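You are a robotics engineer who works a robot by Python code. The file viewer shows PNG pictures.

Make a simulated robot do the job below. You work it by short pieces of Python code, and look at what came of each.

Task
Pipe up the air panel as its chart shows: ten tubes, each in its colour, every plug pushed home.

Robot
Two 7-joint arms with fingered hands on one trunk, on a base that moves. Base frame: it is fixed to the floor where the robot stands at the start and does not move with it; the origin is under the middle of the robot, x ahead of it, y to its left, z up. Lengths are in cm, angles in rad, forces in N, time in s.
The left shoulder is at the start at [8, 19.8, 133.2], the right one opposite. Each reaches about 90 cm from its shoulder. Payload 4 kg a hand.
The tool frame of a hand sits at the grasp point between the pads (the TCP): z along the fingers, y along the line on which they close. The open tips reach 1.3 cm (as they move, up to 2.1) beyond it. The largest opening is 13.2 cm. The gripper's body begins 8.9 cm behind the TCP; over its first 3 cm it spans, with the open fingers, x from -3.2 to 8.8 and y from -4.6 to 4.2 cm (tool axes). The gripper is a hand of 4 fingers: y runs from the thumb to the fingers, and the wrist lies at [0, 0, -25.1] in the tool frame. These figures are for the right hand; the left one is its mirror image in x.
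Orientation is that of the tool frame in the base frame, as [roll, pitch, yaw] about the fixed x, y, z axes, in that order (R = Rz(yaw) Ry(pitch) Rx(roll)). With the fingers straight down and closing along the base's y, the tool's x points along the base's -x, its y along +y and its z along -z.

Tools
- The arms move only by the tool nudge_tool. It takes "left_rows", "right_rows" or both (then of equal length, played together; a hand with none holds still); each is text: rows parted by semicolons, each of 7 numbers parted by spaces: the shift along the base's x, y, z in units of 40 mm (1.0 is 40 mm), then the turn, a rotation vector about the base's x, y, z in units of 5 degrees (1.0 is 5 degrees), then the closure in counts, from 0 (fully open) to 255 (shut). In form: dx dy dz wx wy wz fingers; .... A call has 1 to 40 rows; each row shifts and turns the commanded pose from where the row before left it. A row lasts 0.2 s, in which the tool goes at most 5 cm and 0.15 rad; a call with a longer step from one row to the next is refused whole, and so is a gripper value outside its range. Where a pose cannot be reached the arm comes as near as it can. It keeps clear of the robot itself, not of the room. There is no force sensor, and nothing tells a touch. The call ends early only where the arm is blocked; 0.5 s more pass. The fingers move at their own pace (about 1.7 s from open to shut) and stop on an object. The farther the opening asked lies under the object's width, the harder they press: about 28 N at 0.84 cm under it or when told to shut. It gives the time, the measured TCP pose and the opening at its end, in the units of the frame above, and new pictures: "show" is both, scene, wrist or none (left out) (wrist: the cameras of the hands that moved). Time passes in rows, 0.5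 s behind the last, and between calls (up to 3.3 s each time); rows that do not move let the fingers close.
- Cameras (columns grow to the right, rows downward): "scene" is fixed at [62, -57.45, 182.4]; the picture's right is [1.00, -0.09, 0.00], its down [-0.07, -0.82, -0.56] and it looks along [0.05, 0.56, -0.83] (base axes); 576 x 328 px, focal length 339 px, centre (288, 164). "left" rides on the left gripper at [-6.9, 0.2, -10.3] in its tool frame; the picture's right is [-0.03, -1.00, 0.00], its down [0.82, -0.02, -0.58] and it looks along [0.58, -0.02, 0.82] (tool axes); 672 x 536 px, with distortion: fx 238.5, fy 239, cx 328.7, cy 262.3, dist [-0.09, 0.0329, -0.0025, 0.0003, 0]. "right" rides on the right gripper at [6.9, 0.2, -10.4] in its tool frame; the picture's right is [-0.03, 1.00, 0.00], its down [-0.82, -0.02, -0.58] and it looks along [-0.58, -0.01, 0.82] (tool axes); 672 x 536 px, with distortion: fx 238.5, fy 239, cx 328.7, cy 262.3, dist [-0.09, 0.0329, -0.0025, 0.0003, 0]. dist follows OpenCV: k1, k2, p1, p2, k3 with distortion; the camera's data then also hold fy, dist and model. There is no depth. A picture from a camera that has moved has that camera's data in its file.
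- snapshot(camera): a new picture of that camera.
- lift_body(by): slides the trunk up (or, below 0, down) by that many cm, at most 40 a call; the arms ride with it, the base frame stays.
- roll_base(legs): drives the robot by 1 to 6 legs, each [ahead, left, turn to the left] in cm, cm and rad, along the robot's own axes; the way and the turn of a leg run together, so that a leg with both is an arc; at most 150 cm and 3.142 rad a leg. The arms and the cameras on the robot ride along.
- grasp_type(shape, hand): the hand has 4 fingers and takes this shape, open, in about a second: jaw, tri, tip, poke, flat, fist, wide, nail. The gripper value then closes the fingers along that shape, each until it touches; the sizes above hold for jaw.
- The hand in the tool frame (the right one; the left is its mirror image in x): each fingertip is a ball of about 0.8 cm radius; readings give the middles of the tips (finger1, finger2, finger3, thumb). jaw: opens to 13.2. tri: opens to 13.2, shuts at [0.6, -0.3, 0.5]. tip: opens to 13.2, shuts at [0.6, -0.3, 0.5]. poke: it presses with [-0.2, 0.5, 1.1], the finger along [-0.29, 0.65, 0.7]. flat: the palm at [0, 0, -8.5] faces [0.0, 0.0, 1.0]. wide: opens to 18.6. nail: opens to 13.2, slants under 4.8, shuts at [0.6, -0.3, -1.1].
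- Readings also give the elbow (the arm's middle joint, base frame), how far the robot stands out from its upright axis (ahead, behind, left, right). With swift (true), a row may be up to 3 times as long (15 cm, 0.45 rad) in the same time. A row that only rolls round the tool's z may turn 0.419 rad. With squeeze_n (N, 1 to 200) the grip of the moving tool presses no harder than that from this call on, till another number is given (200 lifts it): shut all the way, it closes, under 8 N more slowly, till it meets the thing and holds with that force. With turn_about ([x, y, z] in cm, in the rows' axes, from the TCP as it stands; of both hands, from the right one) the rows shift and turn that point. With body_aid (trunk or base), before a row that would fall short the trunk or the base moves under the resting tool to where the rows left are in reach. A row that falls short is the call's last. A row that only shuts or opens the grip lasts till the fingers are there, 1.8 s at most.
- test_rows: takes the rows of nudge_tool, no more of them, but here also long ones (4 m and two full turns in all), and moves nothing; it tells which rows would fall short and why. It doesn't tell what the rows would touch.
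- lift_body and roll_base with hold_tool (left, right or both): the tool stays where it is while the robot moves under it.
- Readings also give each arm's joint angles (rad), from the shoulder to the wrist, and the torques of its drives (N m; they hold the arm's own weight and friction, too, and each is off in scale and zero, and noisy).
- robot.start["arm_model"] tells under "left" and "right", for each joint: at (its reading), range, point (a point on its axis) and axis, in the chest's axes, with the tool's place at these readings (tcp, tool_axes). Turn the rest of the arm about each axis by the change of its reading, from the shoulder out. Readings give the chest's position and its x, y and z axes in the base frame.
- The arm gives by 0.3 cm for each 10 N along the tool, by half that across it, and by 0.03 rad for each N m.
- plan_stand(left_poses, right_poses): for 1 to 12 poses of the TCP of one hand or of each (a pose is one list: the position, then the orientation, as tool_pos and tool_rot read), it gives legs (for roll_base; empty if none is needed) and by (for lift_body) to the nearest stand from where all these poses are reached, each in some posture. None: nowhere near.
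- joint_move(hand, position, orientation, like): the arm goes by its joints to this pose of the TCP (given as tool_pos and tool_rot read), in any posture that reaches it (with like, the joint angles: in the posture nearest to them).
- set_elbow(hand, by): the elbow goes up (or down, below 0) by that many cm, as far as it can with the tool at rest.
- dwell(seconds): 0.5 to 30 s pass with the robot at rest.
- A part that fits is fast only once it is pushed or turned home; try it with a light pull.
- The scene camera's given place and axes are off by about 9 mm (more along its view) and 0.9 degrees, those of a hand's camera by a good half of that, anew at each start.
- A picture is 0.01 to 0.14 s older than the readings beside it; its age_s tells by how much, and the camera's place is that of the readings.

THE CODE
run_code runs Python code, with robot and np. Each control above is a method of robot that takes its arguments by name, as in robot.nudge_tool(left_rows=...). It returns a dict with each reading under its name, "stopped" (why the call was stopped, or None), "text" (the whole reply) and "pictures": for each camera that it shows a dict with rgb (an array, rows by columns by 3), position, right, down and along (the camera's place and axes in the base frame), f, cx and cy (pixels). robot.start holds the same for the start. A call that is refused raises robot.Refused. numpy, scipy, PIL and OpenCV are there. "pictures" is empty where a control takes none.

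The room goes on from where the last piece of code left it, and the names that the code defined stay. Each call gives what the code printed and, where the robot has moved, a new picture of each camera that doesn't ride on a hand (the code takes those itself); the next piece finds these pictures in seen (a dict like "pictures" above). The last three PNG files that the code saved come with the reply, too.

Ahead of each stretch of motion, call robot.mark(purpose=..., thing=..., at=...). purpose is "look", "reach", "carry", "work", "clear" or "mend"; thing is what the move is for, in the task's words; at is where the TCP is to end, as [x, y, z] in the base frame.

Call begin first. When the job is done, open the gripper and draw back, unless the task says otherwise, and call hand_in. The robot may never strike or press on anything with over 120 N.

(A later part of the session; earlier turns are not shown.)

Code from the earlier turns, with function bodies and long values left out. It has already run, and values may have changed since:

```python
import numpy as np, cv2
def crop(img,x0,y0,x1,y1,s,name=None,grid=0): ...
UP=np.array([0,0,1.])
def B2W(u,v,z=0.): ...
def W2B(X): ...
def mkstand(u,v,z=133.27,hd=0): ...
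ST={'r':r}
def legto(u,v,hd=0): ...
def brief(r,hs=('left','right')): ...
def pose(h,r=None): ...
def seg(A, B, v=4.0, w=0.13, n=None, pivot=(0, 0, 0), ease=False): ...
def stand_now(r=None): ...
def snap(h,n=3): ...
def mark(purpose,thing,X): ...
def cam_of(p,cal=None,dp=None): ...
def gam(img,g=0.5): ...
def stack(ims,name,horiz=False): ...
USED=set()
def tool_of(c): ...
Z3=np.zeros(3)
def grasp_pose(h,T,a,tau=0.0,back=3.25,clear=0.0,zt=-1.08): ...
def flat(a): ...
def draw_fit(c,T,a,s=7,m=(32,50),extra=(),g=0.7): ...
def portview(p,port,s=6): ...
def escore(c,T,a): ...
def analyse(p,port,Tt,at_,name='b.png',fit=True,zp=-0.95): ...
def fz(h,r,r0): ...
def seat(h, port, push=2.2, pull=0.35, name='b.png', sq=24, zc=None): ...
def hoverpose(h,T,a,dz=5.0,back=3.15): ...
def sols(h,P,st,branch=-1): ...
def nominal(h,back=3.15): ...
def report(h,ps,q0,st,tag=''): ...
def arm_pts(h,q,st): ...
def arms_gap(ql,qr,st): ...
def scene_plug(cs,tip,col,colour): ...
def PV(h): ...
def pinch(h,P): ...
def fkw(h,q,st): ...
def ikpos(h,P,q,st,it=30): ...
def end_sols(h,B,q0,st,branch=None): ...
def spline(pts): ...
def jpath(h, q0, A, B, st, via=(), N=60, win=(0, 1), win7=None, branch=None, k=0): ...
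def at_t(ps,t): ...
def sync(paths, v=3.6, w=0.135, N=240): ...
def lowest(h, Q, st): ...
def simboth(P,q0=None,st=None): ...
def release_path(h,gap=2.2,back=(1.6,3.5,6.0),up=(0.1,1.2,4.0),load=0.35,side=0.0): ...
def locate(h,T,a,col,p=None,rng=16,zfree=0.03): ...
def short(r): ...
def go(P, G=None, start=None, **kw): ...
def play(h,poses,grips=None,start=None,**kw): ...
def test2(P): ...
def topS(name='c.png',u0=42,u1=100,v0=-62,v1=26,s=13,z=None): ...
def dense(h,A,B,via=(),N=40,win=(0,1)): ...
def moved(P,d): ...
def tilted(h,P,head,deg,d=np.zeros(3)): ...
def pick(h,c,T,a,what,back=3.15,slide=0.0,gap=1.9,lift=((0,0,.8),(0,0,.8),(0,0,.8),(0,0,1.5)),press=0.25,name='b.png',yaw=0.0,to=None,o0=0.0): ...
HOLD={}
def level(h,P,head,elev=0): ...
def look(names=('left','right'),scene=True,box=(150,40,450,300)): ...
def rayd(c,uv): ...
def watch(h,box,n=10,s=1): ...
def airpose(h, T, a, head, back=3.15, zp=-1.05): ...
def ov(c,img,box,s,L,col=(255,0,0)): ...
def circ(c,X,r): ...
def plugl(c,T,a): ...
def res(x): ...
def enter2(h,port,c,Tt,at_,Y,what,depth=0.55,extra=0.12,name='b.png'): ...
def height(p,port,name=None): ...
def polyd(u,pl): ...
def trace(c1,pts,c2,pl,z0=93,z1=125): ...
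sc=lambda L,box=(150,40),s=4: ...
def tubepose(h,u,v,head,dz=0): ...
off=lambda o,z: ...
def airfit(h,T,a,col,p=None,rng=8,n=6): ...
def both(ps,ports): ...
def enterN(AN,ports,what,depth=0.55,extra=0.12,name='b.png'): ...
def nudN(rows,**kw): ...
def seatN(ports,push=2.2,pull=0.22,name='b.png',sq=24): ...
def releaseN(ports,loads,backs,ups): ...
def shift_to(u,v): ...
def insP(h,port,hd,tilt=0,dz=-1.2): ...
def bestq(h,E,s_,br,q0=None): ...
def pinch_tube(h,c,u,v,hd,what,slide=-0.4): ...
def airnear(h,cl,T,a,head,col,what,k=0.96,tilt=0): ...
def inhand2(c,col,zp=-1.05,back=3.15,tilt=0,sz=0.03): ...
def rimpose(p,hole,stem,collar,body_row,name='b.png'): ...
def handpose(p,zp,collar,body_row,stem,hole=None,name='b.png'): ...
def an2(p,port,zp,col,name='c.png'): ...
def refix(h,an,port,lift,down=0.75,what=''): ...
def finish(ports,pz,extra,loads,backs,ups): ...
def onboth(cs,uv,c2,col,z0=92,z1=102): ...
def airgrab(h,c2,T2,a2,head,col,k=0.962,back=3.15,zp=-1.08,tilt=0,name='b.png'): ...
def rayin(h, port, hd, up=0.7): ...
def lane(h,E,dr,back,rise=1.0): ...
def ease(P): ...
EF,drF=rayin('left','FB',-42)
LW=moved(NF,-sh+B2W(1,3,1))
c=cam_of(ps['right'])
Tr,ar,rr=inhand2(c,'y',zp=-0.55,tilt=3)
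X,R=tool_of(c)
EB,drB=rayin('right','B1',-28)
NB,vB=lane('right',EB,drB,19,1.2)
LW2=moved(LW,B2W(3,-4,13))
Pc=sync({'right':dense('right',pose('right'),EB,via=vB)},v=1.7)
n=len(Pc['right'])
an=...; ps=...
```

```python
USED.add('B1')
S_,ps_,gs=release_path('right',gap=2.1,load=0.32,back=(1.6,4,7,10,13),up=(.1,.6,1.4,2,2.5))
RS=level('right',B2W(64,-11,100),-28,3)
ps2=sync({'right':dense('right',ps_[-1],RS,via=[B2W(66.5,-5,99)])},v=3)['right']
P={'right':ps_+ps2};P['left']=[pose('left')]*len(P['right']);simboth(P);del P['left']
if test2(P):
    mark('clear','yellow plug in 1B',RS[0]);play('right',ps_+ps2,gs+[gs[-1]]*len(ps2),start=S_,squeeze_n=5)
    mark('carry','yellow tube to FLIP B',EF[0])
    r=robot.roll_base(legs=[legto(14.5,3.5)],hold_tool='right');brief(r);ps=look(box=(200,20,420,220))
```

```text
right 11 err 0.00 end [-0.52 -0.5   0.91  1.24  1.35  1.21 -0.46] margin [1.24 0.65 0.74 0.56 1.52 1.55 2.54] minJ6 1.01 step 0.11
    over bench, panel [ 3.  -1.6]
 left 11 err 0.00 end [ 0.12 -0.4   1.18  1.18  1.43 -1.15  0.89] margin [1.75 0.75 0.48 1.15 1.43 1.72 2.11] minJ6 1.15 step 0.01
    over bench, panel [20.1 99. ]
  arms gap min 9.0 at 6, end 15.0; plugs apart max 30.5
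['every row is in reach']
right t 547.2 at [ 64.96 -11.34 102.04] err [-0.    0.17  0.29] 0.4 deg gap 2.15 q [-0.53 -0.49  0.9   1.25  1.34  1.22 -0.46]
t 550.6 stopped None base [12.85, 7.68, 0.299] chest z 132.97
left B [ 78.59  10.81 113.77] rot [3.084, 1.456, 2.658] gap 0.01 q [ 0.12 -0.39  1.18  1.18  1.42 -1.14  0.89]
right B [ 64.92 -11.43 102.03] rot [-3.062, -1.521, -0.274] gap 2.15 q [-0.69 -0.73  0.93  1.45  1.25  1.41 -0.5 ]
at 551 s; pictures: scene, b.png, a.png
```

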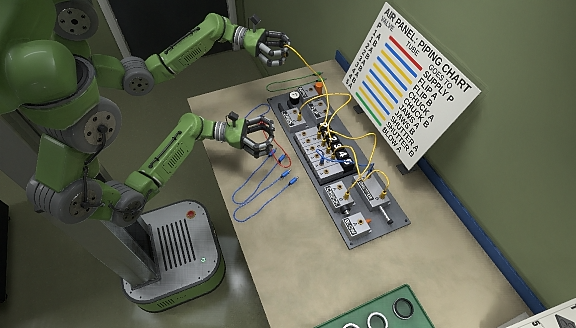

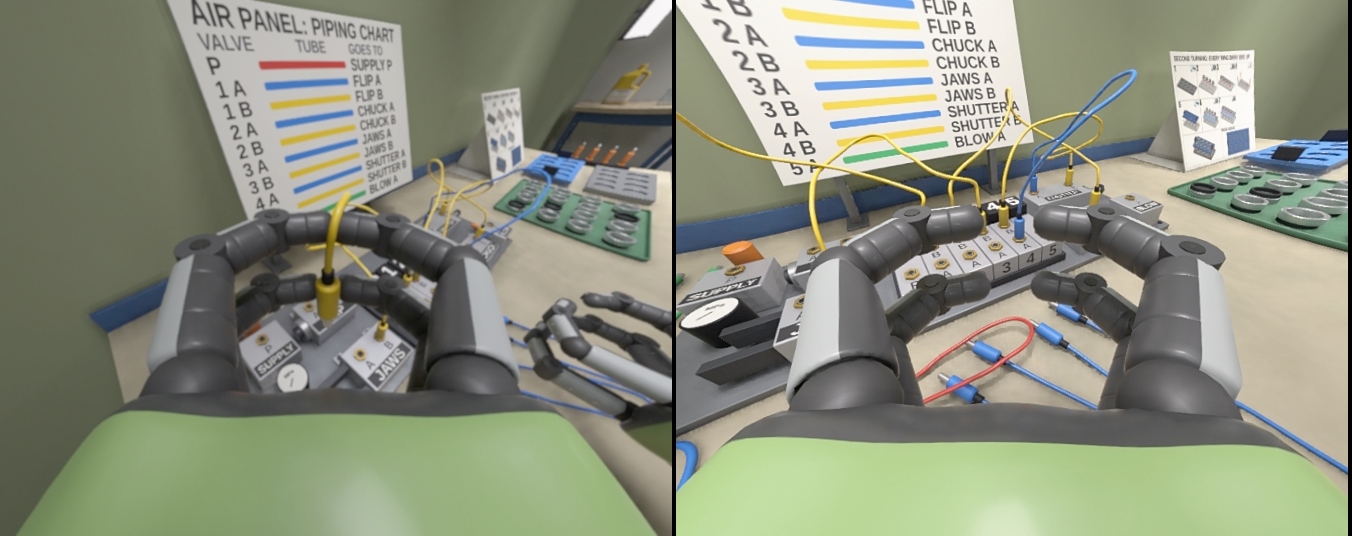

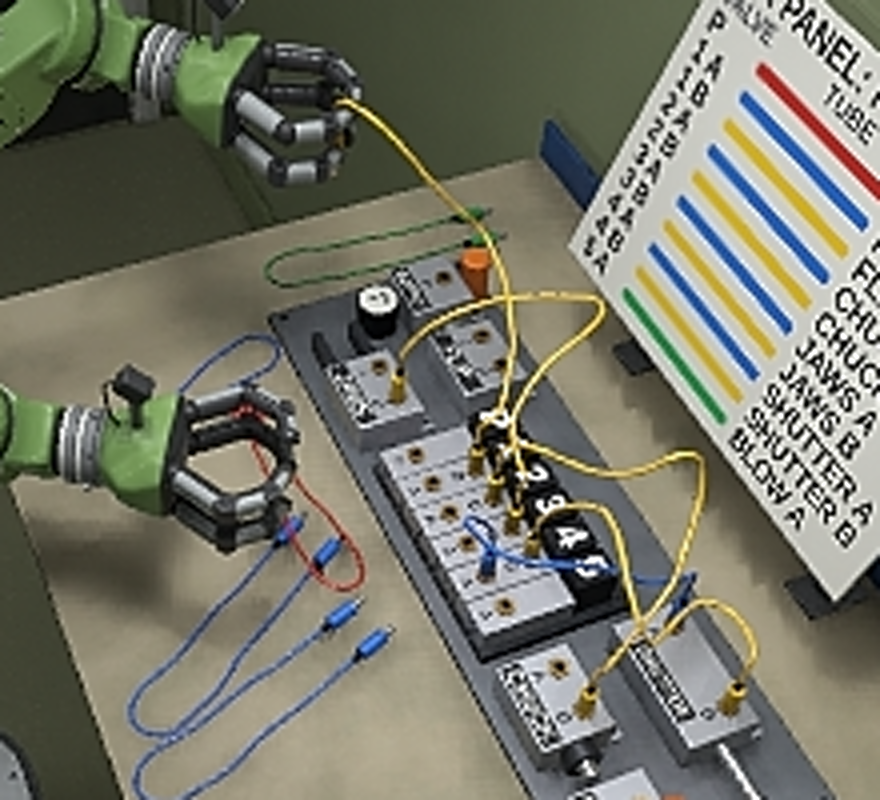

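```python
c=cam_of(ps['left']);Tt,at_,rr=inhand2(c,'y',zp=-1.15,tilt=6);print(Tt,at_);HOLD['left']=(Tt,at_)
EF,drF=rayin('left','FB',-42,up=0.8);f=flat(EF[1][:,2]);p_=pinch('left',EF)
P=ease(sync({'left':dense('left',pose('left'),EF,via=[p_-f*12+UP*7,p_-f*9+UP*2.2,p_-f*4+UP*1.1,p_-drF*.6])},v=2.2))
P['right']=[pose('right')]*len(P['left']);simboth(P);del P['right']
if test2(P):
    go(P);ps=look(box=(200,20,420,220));an=analyse(ps['left'],'FB',*HOLD['left'],name='c.png')
```

```text
[ 5.03 -0.06 -0.94] [ 1.   -0.02  0.07]
 left 12 err 0.00 end [-0.12  0.28  0.47  0.72  1.78 -0.68  0.07] margin [1.74 0.78 0.53 0.68 1.08 1.77 2.18] minJ6 0.68 step 0.10
    over bench, panel [6.2 1.2]
 right 12 err 0.00 end [-0.7  -0.73  0.93  1.44  1.25  1.42 -0.5 ] margin [1.17 0.43 0.73 1.13 1.61 1.44 2.5 ] minJ6 1.42 step 0.01
    over bench, panel [ 9.3 99. ]
  arms gap min 9.1 at 11, end 9.1; plugs apart max 28.1
['every row is in reach']
left t 553.7 at [89.79  0.54 98.64] err [-0.13  0.12 -0.08] 0.5 deg gap 0.01 q [-0.13  0.26  0.49  0.74  1.74 -0.68  0.11]
tip in tool [ 5.02 -0.05 -0.96] axis [ 1.   -0.02  0.06] res [-0.01  0.15 -0.28  0.05 -0.2   0.04]
 port seen [0.11 0.03] 0.43 others [array([0.11, 0.03])] | tip-port fwd -0.90 left 0.21 up 0.81 | lean fwd -0.9 left 0.1
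at 554 s; pictures: scene, b.png, a.png, c.png
```

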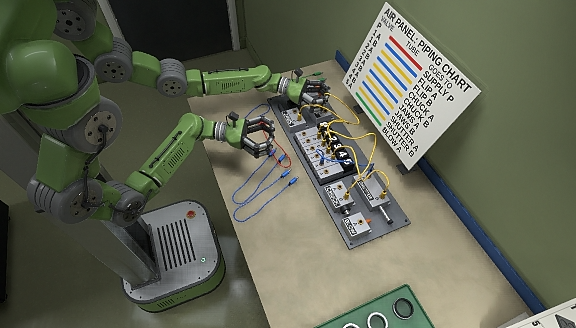

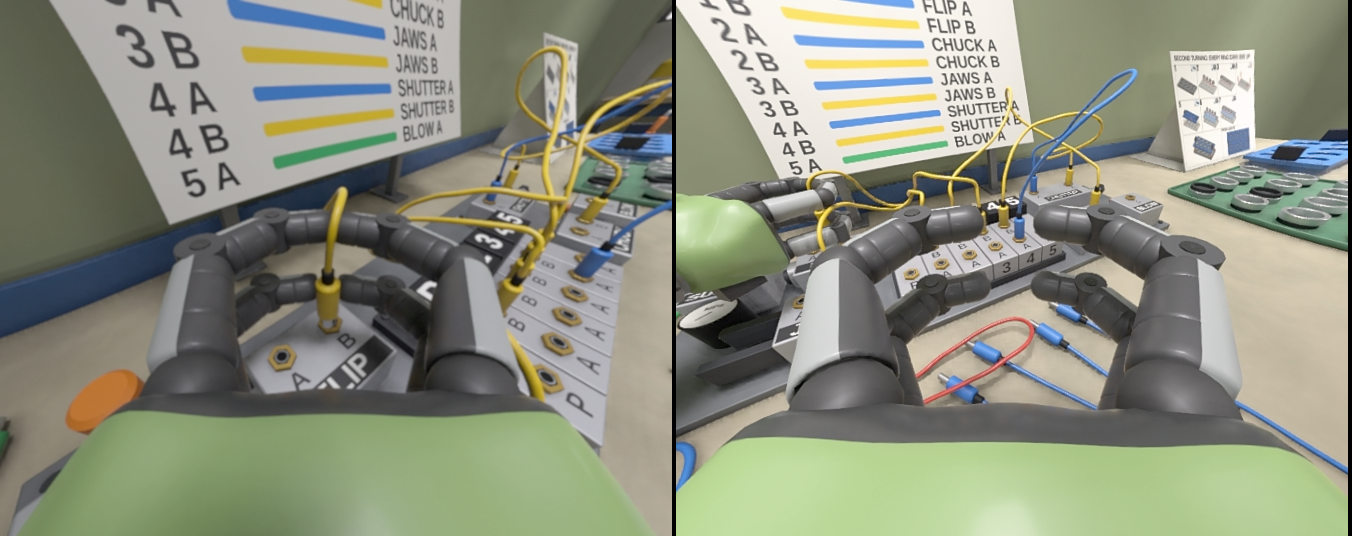

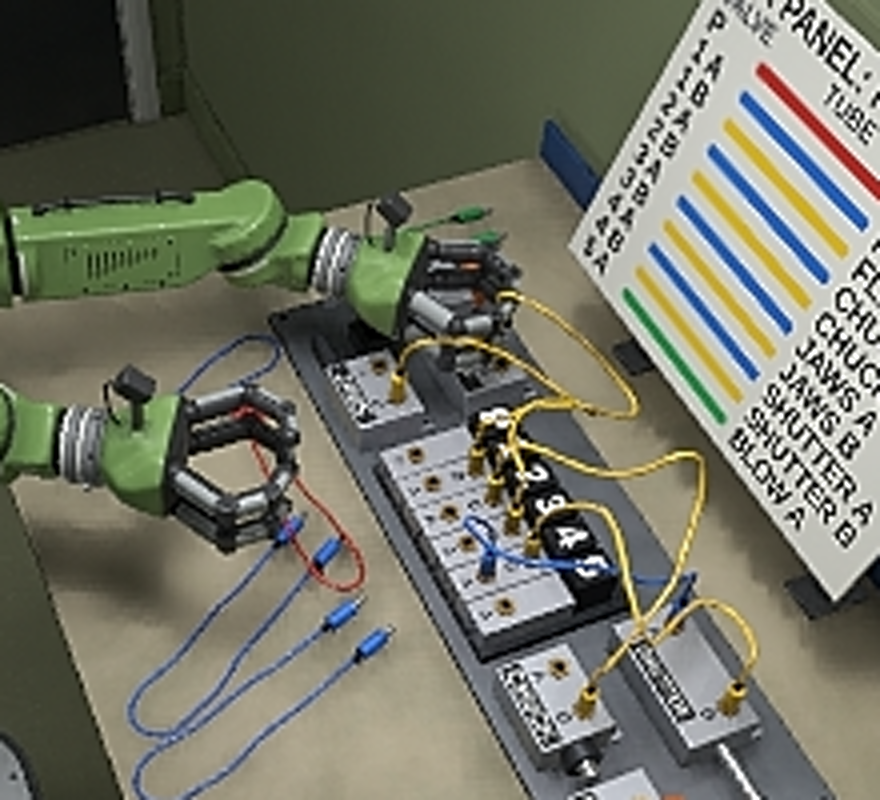

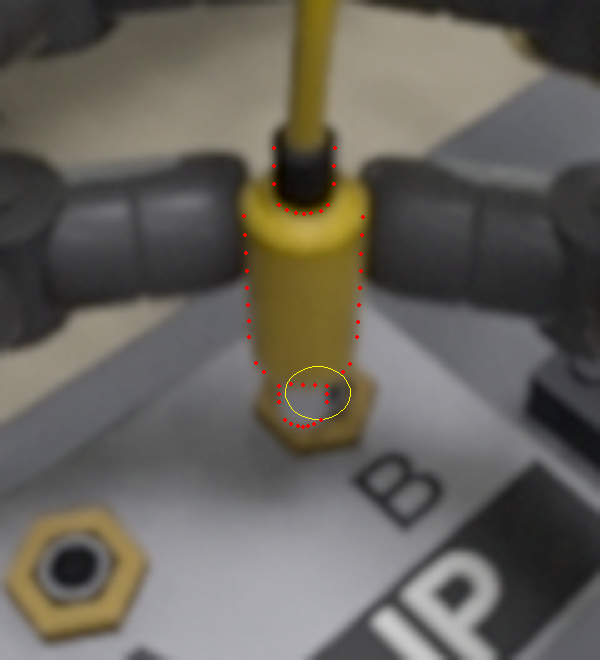

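```python
pe=enterN({'left':an},{'left':'FB'},'yellow plug into FLIP B',extra=0.1)
```

```text
left t 555.5 at [90.27 -0.26 97.49] err [-0.04 -0.12  0.15] 0.4 deg gap 0.01 q [-0.14  0.34  0.38  0.7   1.84 -0.66 -0.  ]
left force [ 0.66 -0.13 -2.36]  tip-port [ 0.04 -0.03 -0.52]
at 556 s; pictures: scene, b.png
```

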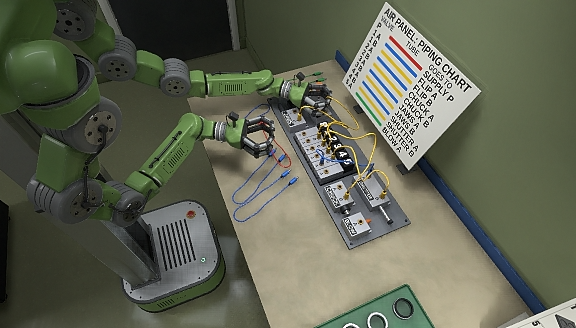

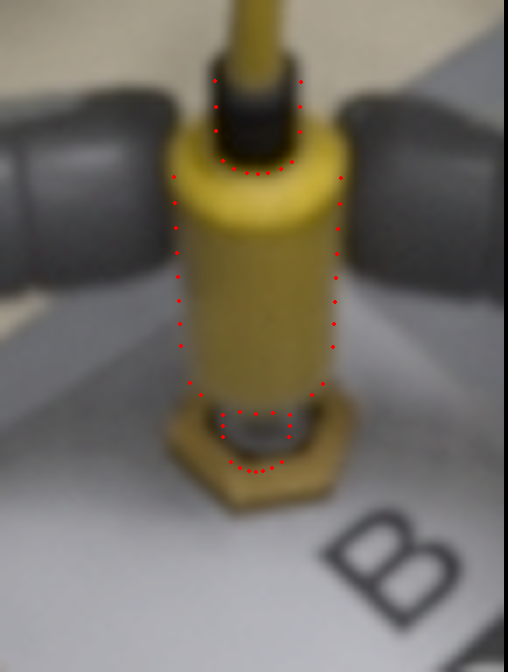

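```python
def seatN(ports,push=2.3,pull=0.32,name='b.png',sq=24,tilt={}):
    n=int(np.ceil(push/0.35));rows={}
    for h in ports:
        R=pose(h)[1];w=np.cross(UP,flat(R[:,2]))*tilt.get(h,0);d=np.cross(np.radians(w),-R@PV(h));ST['zc'][h]+=d[2]
        rows[h]=[(-UP*push/n+(d/2 if i<2 else 0),w/2 if i<2 else Z3,255) for i in range(n)]
    r=nudN(rows,squeeze_n=sq);p1={};z1={};up={}
    for h in ports:
        p1[h]=snap(h,2);z1[h]=(r[h+'_tool_pos'][2]+tool_of(cam_of(p1[h]))[0][2])/2;give=z1[h]-(ST['zc'][h]-push);up[h]=give+pull
        print(h,'push force',fz(h,r,ST['r0']),'went %.2f give %.2f'%(ST['zc'][h]-z1[h],give))
    r=nudN({h:[(UP*up[h]*k,Z3,255) for k in(.35,.3,.2,.15)] for h in ports});ims=[];out={}
    for h in ports:
        p2=snap(h,2);z2=(r[h+'_tool_pos'][2]+tool_of(cam_of(p2))[0][2])/2;print(h,'pull force',fz(h,r,ST['r0']),'rose %.2f'%(z2-z1[h]));out[h]=p2
        ims+=[portview(q,ports[h],5) for q in (p1[h],p2)]
    stack(ims,name,True);return out
pz=seatN({'left':'FB'},pull=0.3,tilt={'left':3});print(pose('left')[1][:,2])
```

```text
left push force [ 1.39 -0.67 -6.51] went 1.99 give 0.31
left pull force [-0.11  0.1  -1.72] rose 0.16
[ 0.91 -0.39 -0.12]
at 558 s; pictures: scene, b.png
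```

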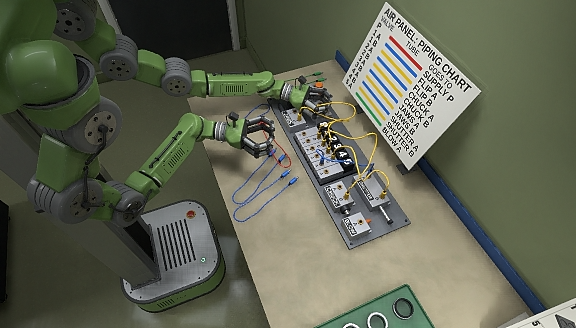

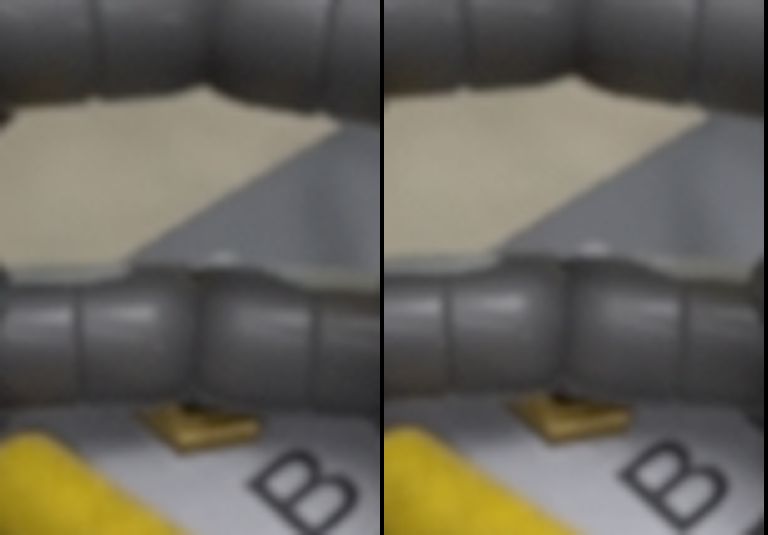

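```python
ps=look(box=(260,60,380,160));print(ST['r']['left_fingertips'],W2B(ST['r']['left_tool_pos']))
stack([crop(gam(ps['left']['rgb'],.7),200,160,460,420,3,grid=20),crop(gam(ps['right']['rgb'],.7),60,140,260,290,4)],'c.png',True)
```

```text
[[-1.79, 0.43, -1.05], [1.86, 0.62, -1.44], [1.9, -0.55, -1.54], [-1.82, -0.47, -0.99]] [90.54 -0.29 95.43]
at 558 s; pictures: b.png, a.png, c.png
```

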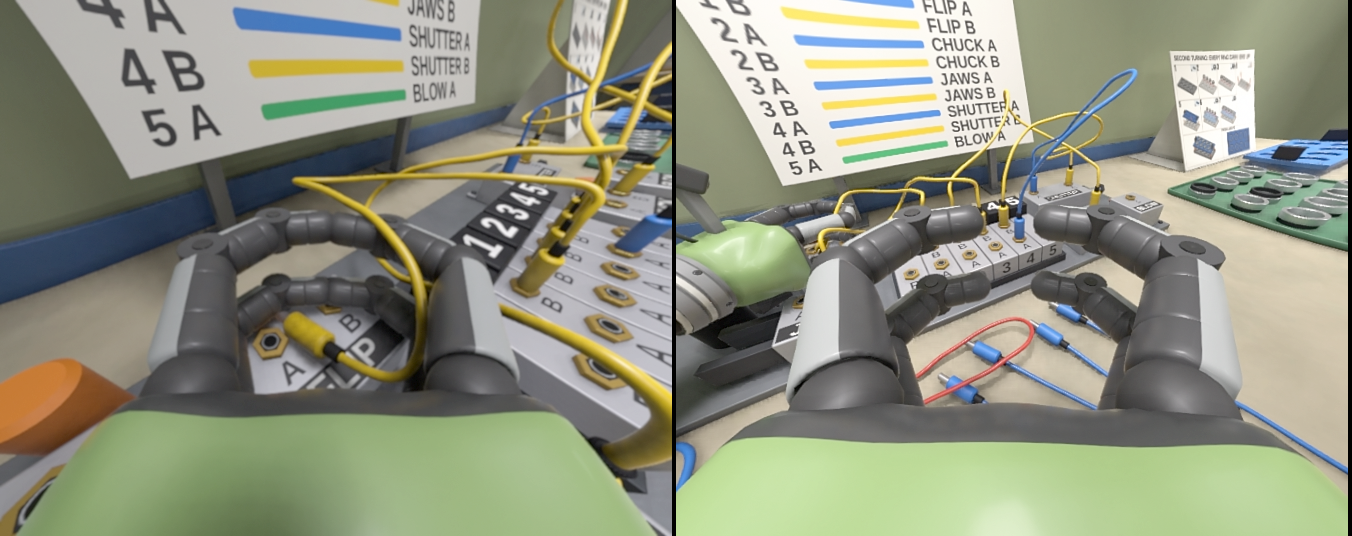

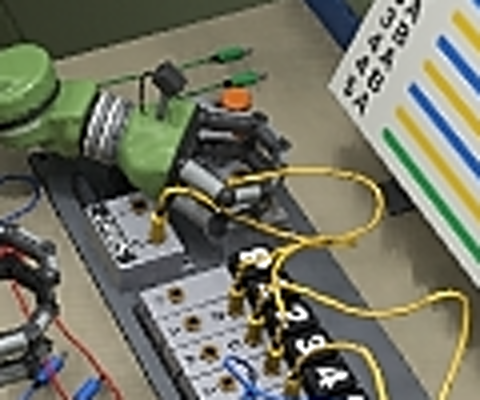

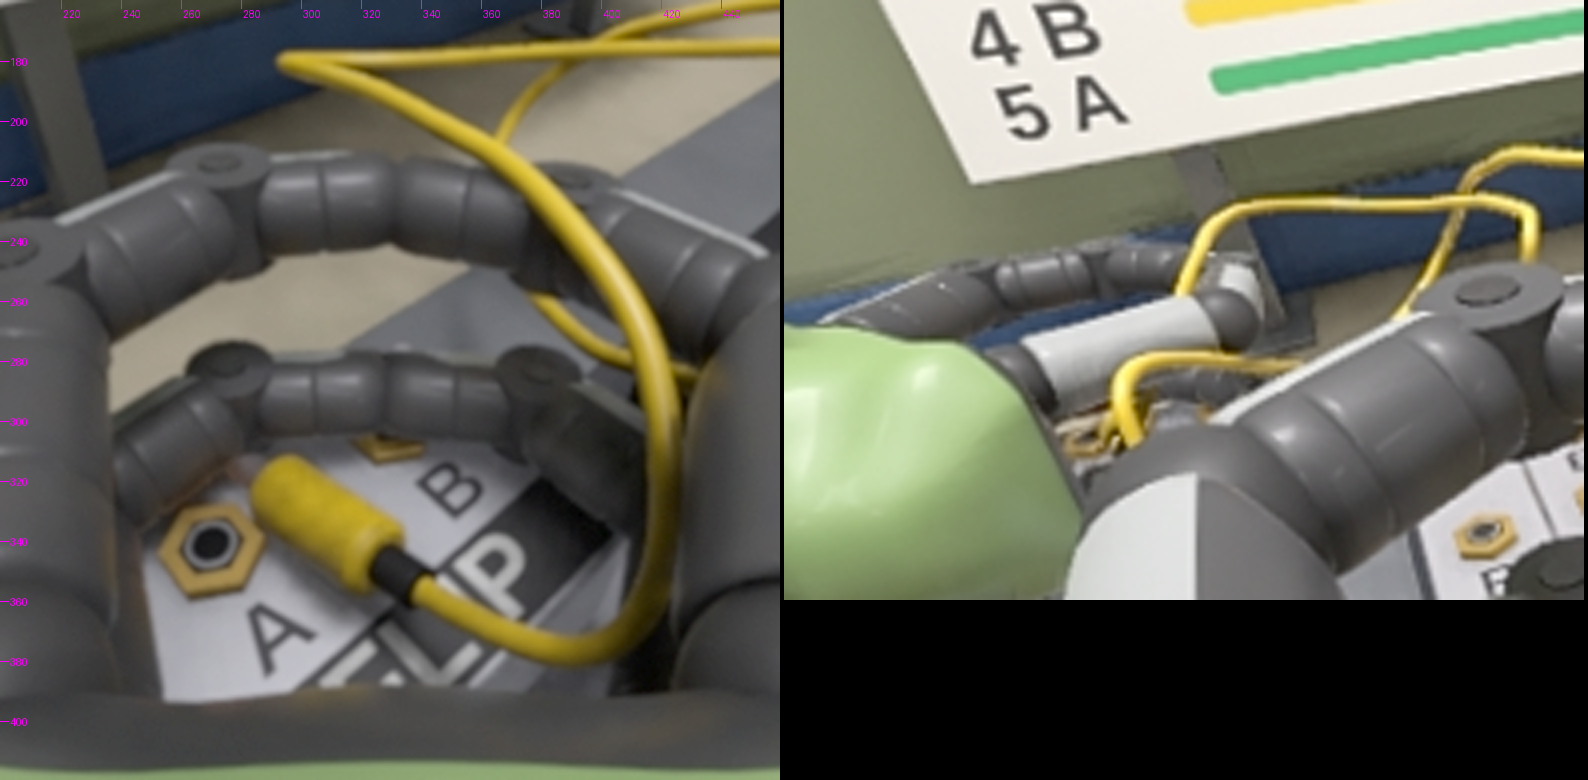

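```python
A_=pose('left');f=flat(A_[1][:,2]);S_=moved(A_,UP*0.4)
ps_=[moved(A_,UP*z-f*b) for z,b in ((1.6,0),(3.2,.2),(5,.8),(6.8,1.8),(8.2,3.4),(9,5.4),(9.4,7.6),(9.5,10))]
mark('mend','yellow plug for FLIP B',ps_[-1][0])
if test2({'left':ps_}):
    play('left',ps_,255,start=S_,squeeze_n=5);ps=look(box=(220,30,380,170))
```

```text
['every row is in reach']
left t 560.3 at [ 82.79   6.06 104.78] err [-0.17 -0.18 -0.15] 0.2 deg gap 0.01 q [-0.02 -0.22  0.97  0.96  1.46 -0.86  0.56]
at 561 s; pictures: scene, b.png, a.png
```

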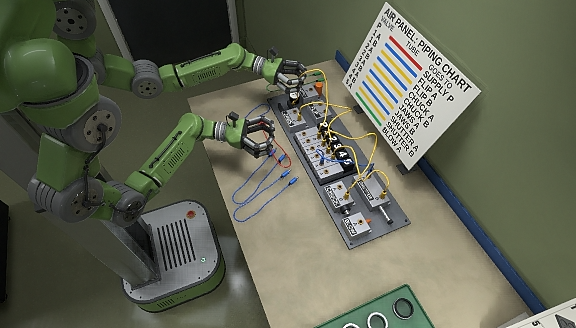

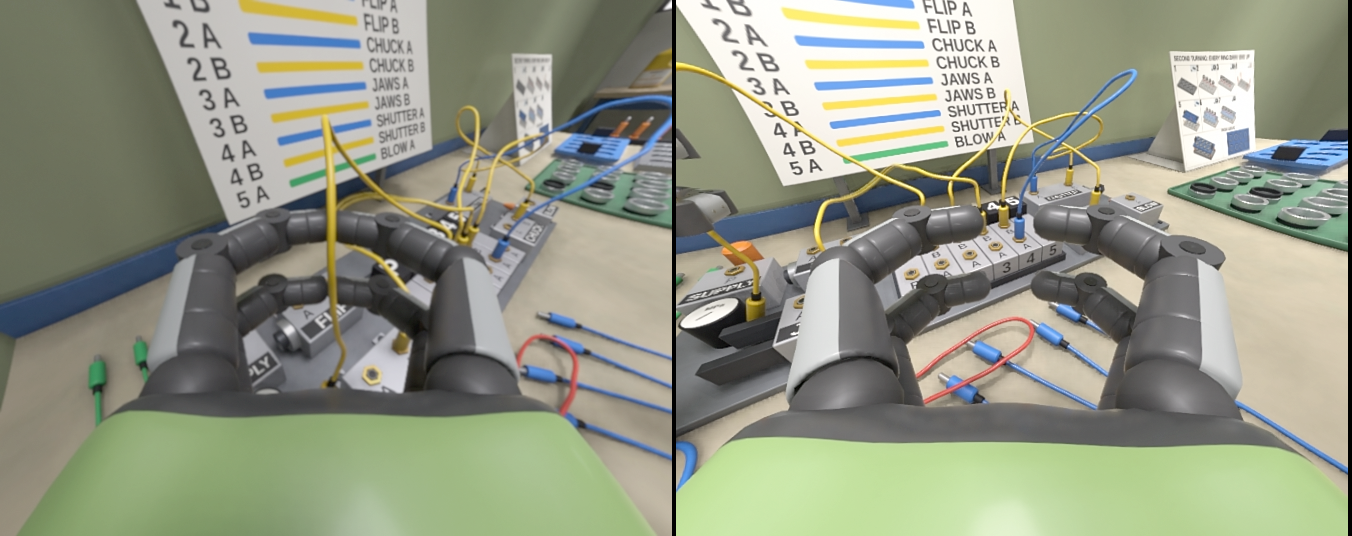

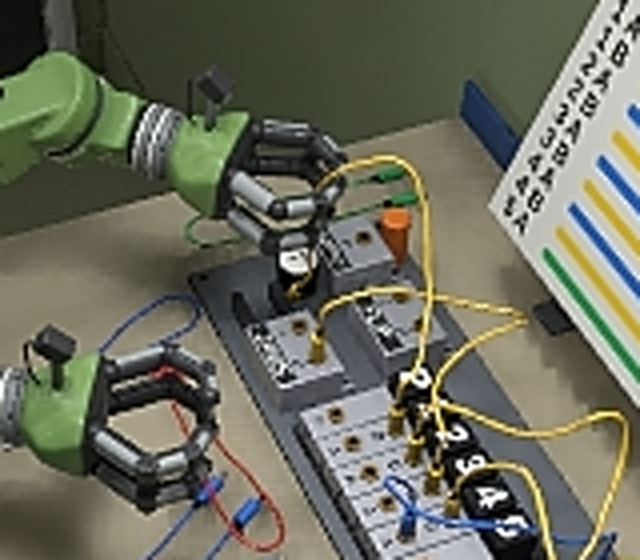

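```python
st=stand_now();qs={h:np.array(ST['r'][h+'_joint angles']) for h in ('left','right')};sC=mkstand(7.5,2);sh=shift_to(7.5,2)
L1=moved(pose('left'),UP*7+B2W(-1,1));P0={'left':seg(pose('left'),L1,v=2.4)};q0=simboth(P0)
RS=level('right',B2W(67,-33,100),-32,3)
E_=tubepose('left',62.5,-4.5,135,3.5)
pl_=jpath('left',q0['left'],moved(L1,sh),E_,sC,via=[B2W(65,7,110),B2W(57,4,103),B2W(56.5,1.5,98.5)],win=(.05,.6))
pr_=dense('right',moved(pose('right'),sh),RS,N=20)+[RS]*20
P=sync({'left':pl_,'right':pr_},v=2.2,w=.11);q1=simboth(P,{'left':q0['left'],'right':qs['right']},sC)
topS('c.png',44,80,-20,28,18)
```

```text
left 3 err 0.00 end [ 0.01 -0.31  1.16  1.02  1.35 -0.97  0.79] margin [1.86 0.85 0.5  0.95 1.44 1.9  2.21] minJ6 0.89 step 0.08
    over bench, panel [14.5 10.3]
  arms gap min 12.4 at 0, end 13.3
 left 20 err 0.02 end [-0.51  0.37  1.01  0.26  0.66 -2.01  1.96] margin [1.36 0.47 0.   0.23 1.51 0.81 1.02] minJ6 0.96 step 0.21
    over bench, panel [ 3.2 16.2]
 right 20 err 0.00 end [ 0.08 -0.54  0.89  1.29  1.68  0.57 -0.41] margin [1.26 0.43 0.77 1.09 1.18 1.55 2.53] minJ6 0.57 step 0.10
    over bench, panel [ 9.1 99. ]
  arms gap min 10.7 at 16, end 12.0; plugs apart max 39.4
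at 561 s; pictures: c.png
```

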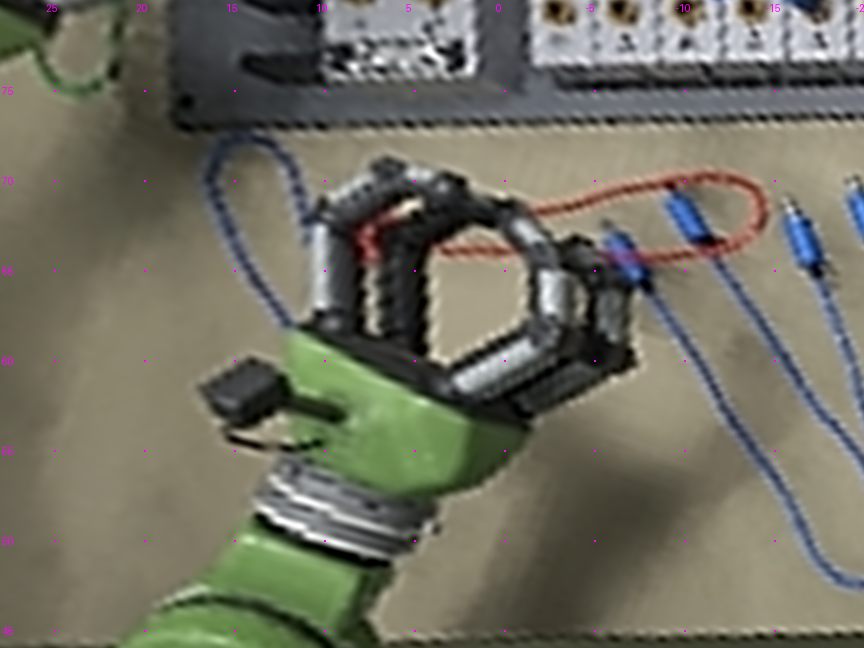

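```python
import inspect
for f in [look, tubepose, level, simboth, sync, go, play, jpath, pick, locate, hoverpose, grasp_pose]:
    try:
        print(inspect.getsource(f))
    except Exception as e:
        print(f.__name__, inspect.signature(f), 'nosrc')
brief(ST['r'])
ps=look(['left','right'],True)
```

```text
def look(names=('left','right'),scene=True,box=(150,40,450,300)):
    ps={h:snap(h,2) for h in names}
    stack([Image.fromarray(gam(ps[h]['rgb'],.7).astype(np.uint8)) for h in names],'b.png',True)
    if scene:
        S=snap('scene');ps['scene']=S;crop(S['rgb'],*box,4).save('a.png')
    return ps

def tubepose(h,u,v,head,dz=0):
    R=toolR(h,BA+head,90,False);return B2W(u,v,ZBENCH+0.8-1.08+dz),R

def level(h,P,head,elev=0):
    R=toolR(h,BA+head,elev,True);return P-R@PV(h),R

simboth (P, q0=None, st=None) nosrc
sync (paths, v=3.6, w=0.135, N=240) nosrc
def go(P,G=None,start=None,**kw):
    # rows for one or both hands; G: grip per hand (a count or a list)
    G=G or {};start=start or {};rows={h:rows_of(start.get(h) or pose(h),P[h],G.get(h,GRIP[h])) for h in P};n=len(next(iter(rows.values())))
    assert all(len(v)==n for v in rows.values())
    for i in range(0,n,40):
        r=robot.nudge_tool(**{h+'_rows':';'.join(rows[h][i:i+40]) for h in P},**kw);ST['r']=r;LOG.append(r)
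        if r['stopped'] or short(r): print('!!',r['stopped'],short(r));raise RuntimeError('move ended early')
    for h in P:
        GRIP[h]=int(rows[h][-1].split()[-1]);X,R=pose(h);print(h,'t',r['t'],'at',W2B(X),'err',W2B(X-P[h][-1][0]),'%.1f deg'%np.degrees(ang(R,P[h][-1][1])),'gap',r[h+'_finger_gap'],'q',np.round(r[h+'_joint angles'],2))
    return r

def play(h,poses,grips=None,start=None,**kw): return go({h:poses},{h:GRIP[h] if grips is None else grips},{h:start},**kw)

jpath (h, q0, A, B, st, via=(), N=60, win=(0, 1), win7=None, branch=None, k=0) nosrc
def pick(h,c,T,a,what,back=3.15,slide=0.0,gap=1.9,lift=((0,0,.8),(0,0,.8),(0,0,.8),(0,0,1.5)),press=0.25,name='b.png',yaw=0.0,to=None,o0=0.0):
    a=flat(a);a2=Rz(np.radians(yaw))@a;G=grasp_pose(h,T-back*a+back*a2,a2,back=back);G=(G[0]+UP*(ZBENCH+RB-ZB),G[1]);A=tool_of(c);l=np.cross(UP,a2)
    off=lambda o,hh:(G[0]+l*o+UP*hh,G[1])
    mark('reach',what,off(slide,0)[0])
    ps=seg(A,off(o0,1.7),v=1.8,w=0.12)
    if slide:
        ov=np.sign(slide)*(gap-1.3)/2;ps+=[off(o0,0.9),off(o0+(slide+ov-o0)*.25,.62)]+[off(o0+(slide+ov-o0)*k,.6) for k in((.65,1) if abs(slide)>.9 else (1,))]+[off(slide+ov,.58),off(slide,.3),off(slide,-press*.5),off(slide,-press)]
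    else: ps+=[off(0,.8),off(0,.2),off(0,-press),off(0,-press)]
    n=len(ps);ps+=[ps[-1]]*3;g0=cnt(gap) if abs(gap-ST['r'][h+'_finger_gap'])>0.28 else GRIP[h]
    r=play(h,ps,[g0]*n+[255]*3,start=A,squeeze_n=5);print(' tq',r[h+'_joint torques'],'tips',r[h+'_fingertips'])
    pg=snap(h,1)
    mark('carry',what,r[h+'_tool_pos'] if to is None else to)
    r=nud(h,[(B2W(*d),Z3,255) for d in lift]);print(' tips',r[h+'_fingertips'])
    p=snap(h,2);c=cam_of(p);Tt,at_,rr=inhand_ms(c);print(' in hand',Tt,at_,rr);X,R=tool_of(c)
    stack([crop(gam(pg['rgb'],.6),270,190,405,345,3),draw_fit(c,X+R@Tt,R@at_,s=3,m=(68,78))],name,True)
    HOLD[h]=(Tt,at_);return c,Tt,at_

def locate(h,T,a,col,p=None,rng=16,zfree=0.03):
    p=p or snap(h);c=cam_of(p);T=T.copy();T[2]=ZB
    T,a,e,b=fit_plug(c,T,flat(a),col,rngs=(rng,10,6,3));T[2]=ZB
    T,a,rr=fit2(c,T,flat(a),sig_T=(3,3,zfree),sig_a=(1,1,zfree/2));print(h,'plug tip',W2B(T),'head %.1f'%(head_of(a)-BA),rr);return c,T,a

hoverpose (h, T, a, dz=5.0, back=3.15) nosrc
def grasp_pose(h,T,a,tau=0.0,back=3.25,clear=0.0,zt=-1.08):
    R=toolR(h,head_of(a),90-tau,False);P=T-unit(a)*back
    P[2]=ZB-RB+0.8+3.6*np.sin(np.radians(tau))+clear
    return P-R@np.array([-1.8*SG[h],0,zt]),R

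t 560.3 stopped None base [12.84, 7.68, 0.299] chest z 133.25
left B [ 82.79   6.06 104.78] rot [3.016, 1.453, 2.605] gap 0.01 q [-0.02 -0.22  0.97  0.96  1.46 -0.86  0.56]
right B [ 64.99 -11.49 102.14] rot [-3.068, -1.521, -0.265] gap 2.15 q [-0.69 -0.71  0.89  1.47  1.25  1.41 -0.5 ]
at 561 s; pictures: b.png, a.png
```

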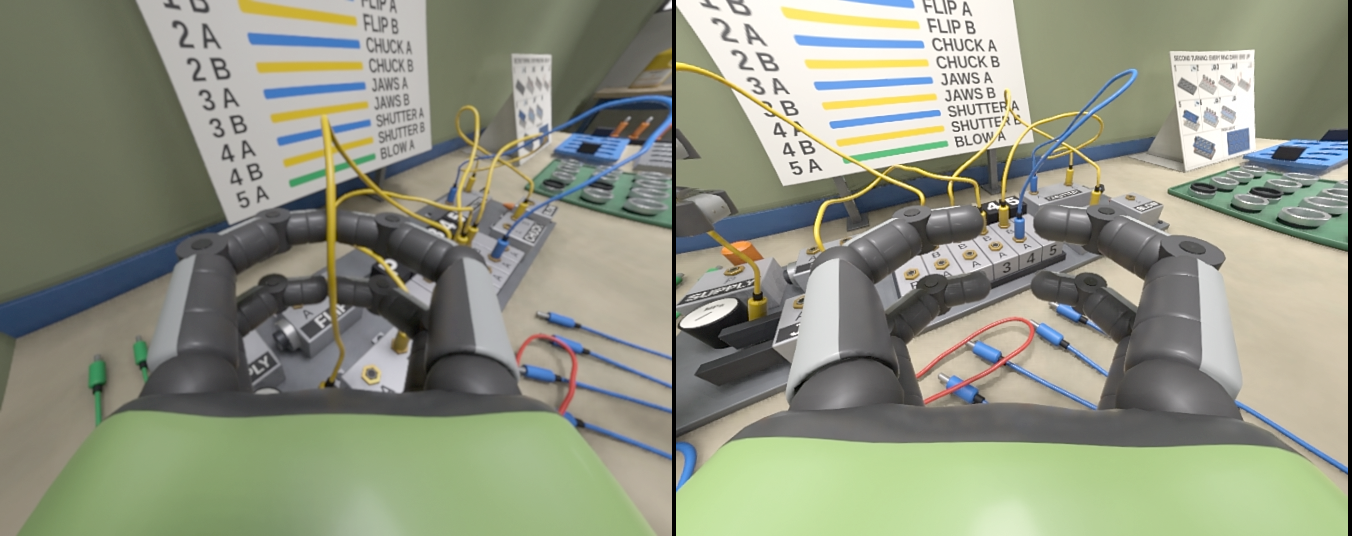

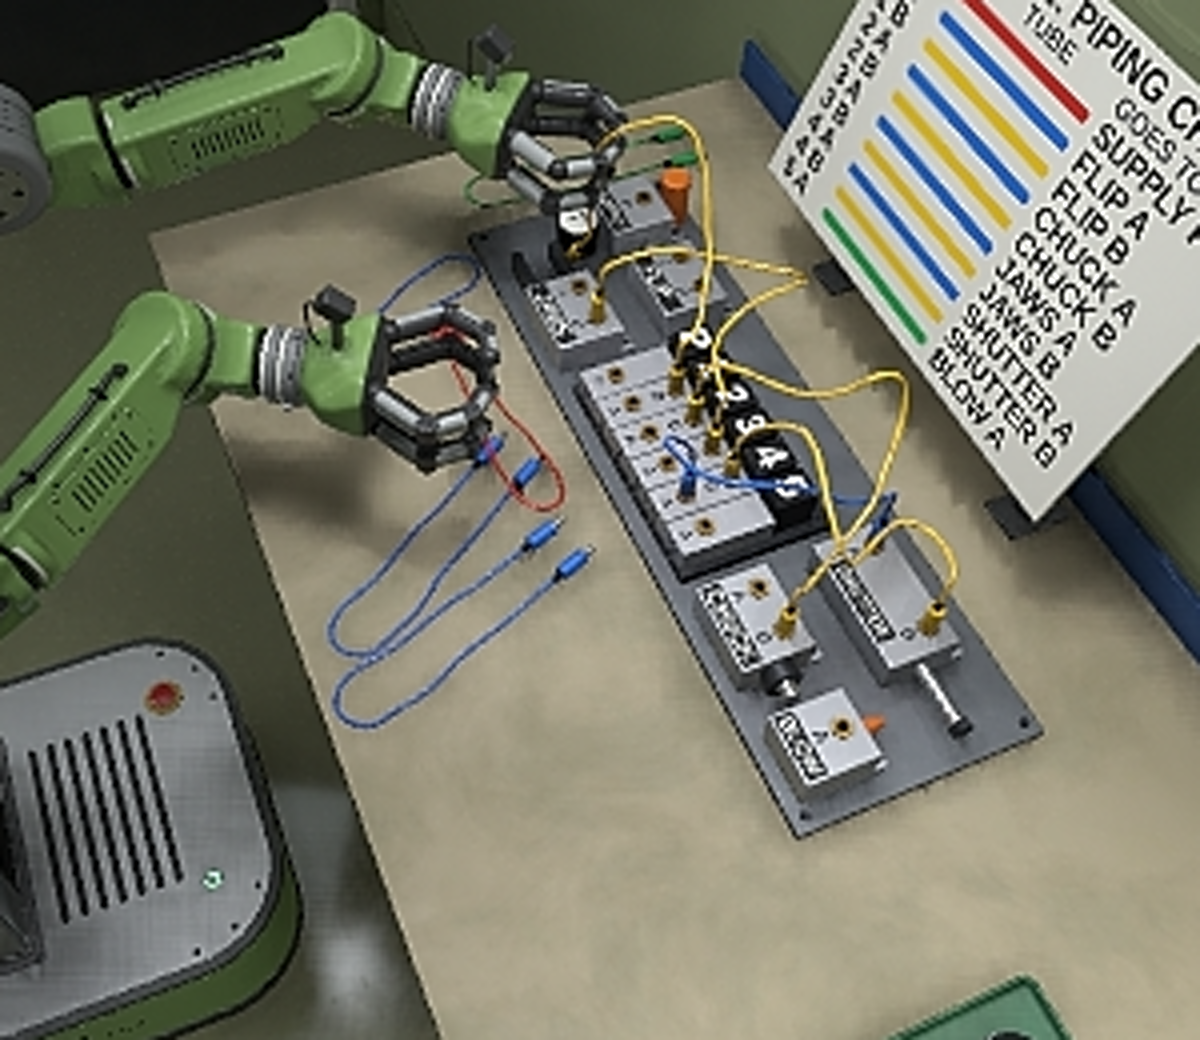

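```python
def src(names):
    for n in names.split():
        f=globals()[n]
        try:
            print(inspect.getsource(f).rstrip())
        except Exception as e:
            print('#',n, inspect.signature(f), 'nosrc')
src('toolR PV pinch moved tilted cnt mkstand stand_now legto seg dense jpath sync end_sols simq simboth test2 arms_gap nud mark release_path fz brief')
```

```text
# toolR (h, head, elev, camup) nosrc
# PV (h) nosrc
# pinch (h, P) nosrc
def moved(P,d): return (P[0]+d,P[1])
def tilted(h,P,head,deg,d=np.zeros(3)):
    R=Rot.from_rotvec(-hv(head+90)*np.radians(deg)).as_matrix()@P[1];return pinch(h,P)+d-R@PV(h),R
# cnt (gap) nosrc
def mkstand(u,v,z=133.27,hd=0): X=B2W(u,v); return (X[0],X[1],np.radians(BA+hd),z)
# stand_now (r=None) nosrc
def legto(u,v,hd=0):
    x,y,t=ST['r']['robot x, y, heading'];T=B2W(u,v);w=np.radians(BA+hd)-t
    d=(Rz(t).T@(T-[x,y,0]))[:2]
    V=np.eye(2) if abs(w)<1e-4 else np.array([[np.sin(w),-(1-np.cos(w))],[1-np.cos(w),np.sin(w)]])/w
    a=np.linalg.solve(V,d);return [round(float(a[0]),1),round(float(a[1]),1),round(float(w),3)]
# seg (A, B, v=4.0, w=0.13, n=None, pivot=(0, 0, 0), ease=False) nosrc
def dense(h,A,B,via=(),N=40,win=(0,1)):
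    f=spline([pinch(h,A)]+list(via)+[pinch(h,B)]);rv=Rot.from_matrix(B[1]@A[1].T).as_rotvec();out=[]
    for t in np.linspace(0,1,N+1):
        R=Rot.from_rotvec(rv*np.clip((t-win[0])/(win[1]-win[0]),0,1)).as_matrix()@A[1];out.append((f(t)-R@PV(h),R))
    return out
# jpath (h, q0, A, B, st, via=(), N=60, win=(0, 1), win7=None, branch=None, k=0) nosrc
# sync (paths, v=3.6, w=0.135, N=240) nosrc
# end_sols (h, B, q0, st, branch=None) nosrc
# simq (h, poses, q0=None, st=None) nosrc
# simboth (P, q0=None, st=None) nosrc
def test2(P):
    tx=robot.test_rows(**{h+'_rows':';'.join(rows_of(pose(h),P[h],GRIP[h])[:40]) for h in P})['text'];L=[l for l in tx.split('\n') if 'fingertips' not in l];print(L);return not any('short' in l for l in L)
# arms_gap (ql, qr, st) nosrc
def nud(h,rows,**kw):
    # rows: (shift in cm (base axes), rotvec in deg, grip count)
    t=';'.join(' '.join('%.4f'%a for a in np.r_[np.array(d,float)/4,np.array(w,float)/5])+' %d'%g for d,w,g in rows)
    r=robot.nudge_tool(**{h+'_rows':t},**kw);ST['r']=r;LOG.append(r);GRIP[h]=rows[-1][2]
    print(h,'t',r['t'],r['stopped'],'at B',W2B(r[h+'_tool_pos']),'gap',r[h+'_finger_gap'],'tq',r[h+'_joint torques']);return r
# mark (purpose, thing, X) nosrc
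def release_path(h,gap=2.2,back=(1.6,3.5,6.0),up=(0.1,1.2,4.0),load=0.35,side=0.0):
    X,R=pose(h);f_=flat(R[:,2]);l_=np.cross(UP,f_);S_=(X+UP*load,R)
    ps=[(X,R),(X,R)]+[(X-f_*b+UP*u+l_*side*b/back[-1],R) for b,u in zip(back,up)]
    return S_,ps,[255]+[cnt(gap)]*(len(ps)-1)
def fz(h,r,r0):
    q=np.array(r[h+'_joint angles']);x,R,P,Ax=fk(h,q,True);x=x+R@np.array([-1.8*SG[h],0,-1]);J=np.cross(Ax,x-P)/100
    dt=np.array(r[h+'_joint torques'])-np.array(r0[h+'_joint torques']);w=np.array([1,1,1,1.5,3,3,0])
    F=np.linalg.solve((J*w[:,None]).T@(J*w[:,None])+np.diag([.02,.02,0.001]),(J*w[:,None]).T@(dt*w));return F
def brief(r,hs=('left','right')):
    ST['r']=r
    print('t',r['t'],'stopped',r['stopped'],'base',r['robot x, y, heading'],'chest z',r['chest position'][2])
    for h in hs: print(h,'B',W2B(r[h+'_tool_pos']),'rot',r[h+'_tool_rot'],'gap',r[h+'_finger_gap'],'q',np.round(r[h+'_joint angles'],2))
at 561 s; pictures: none, as the robot has not moved
```

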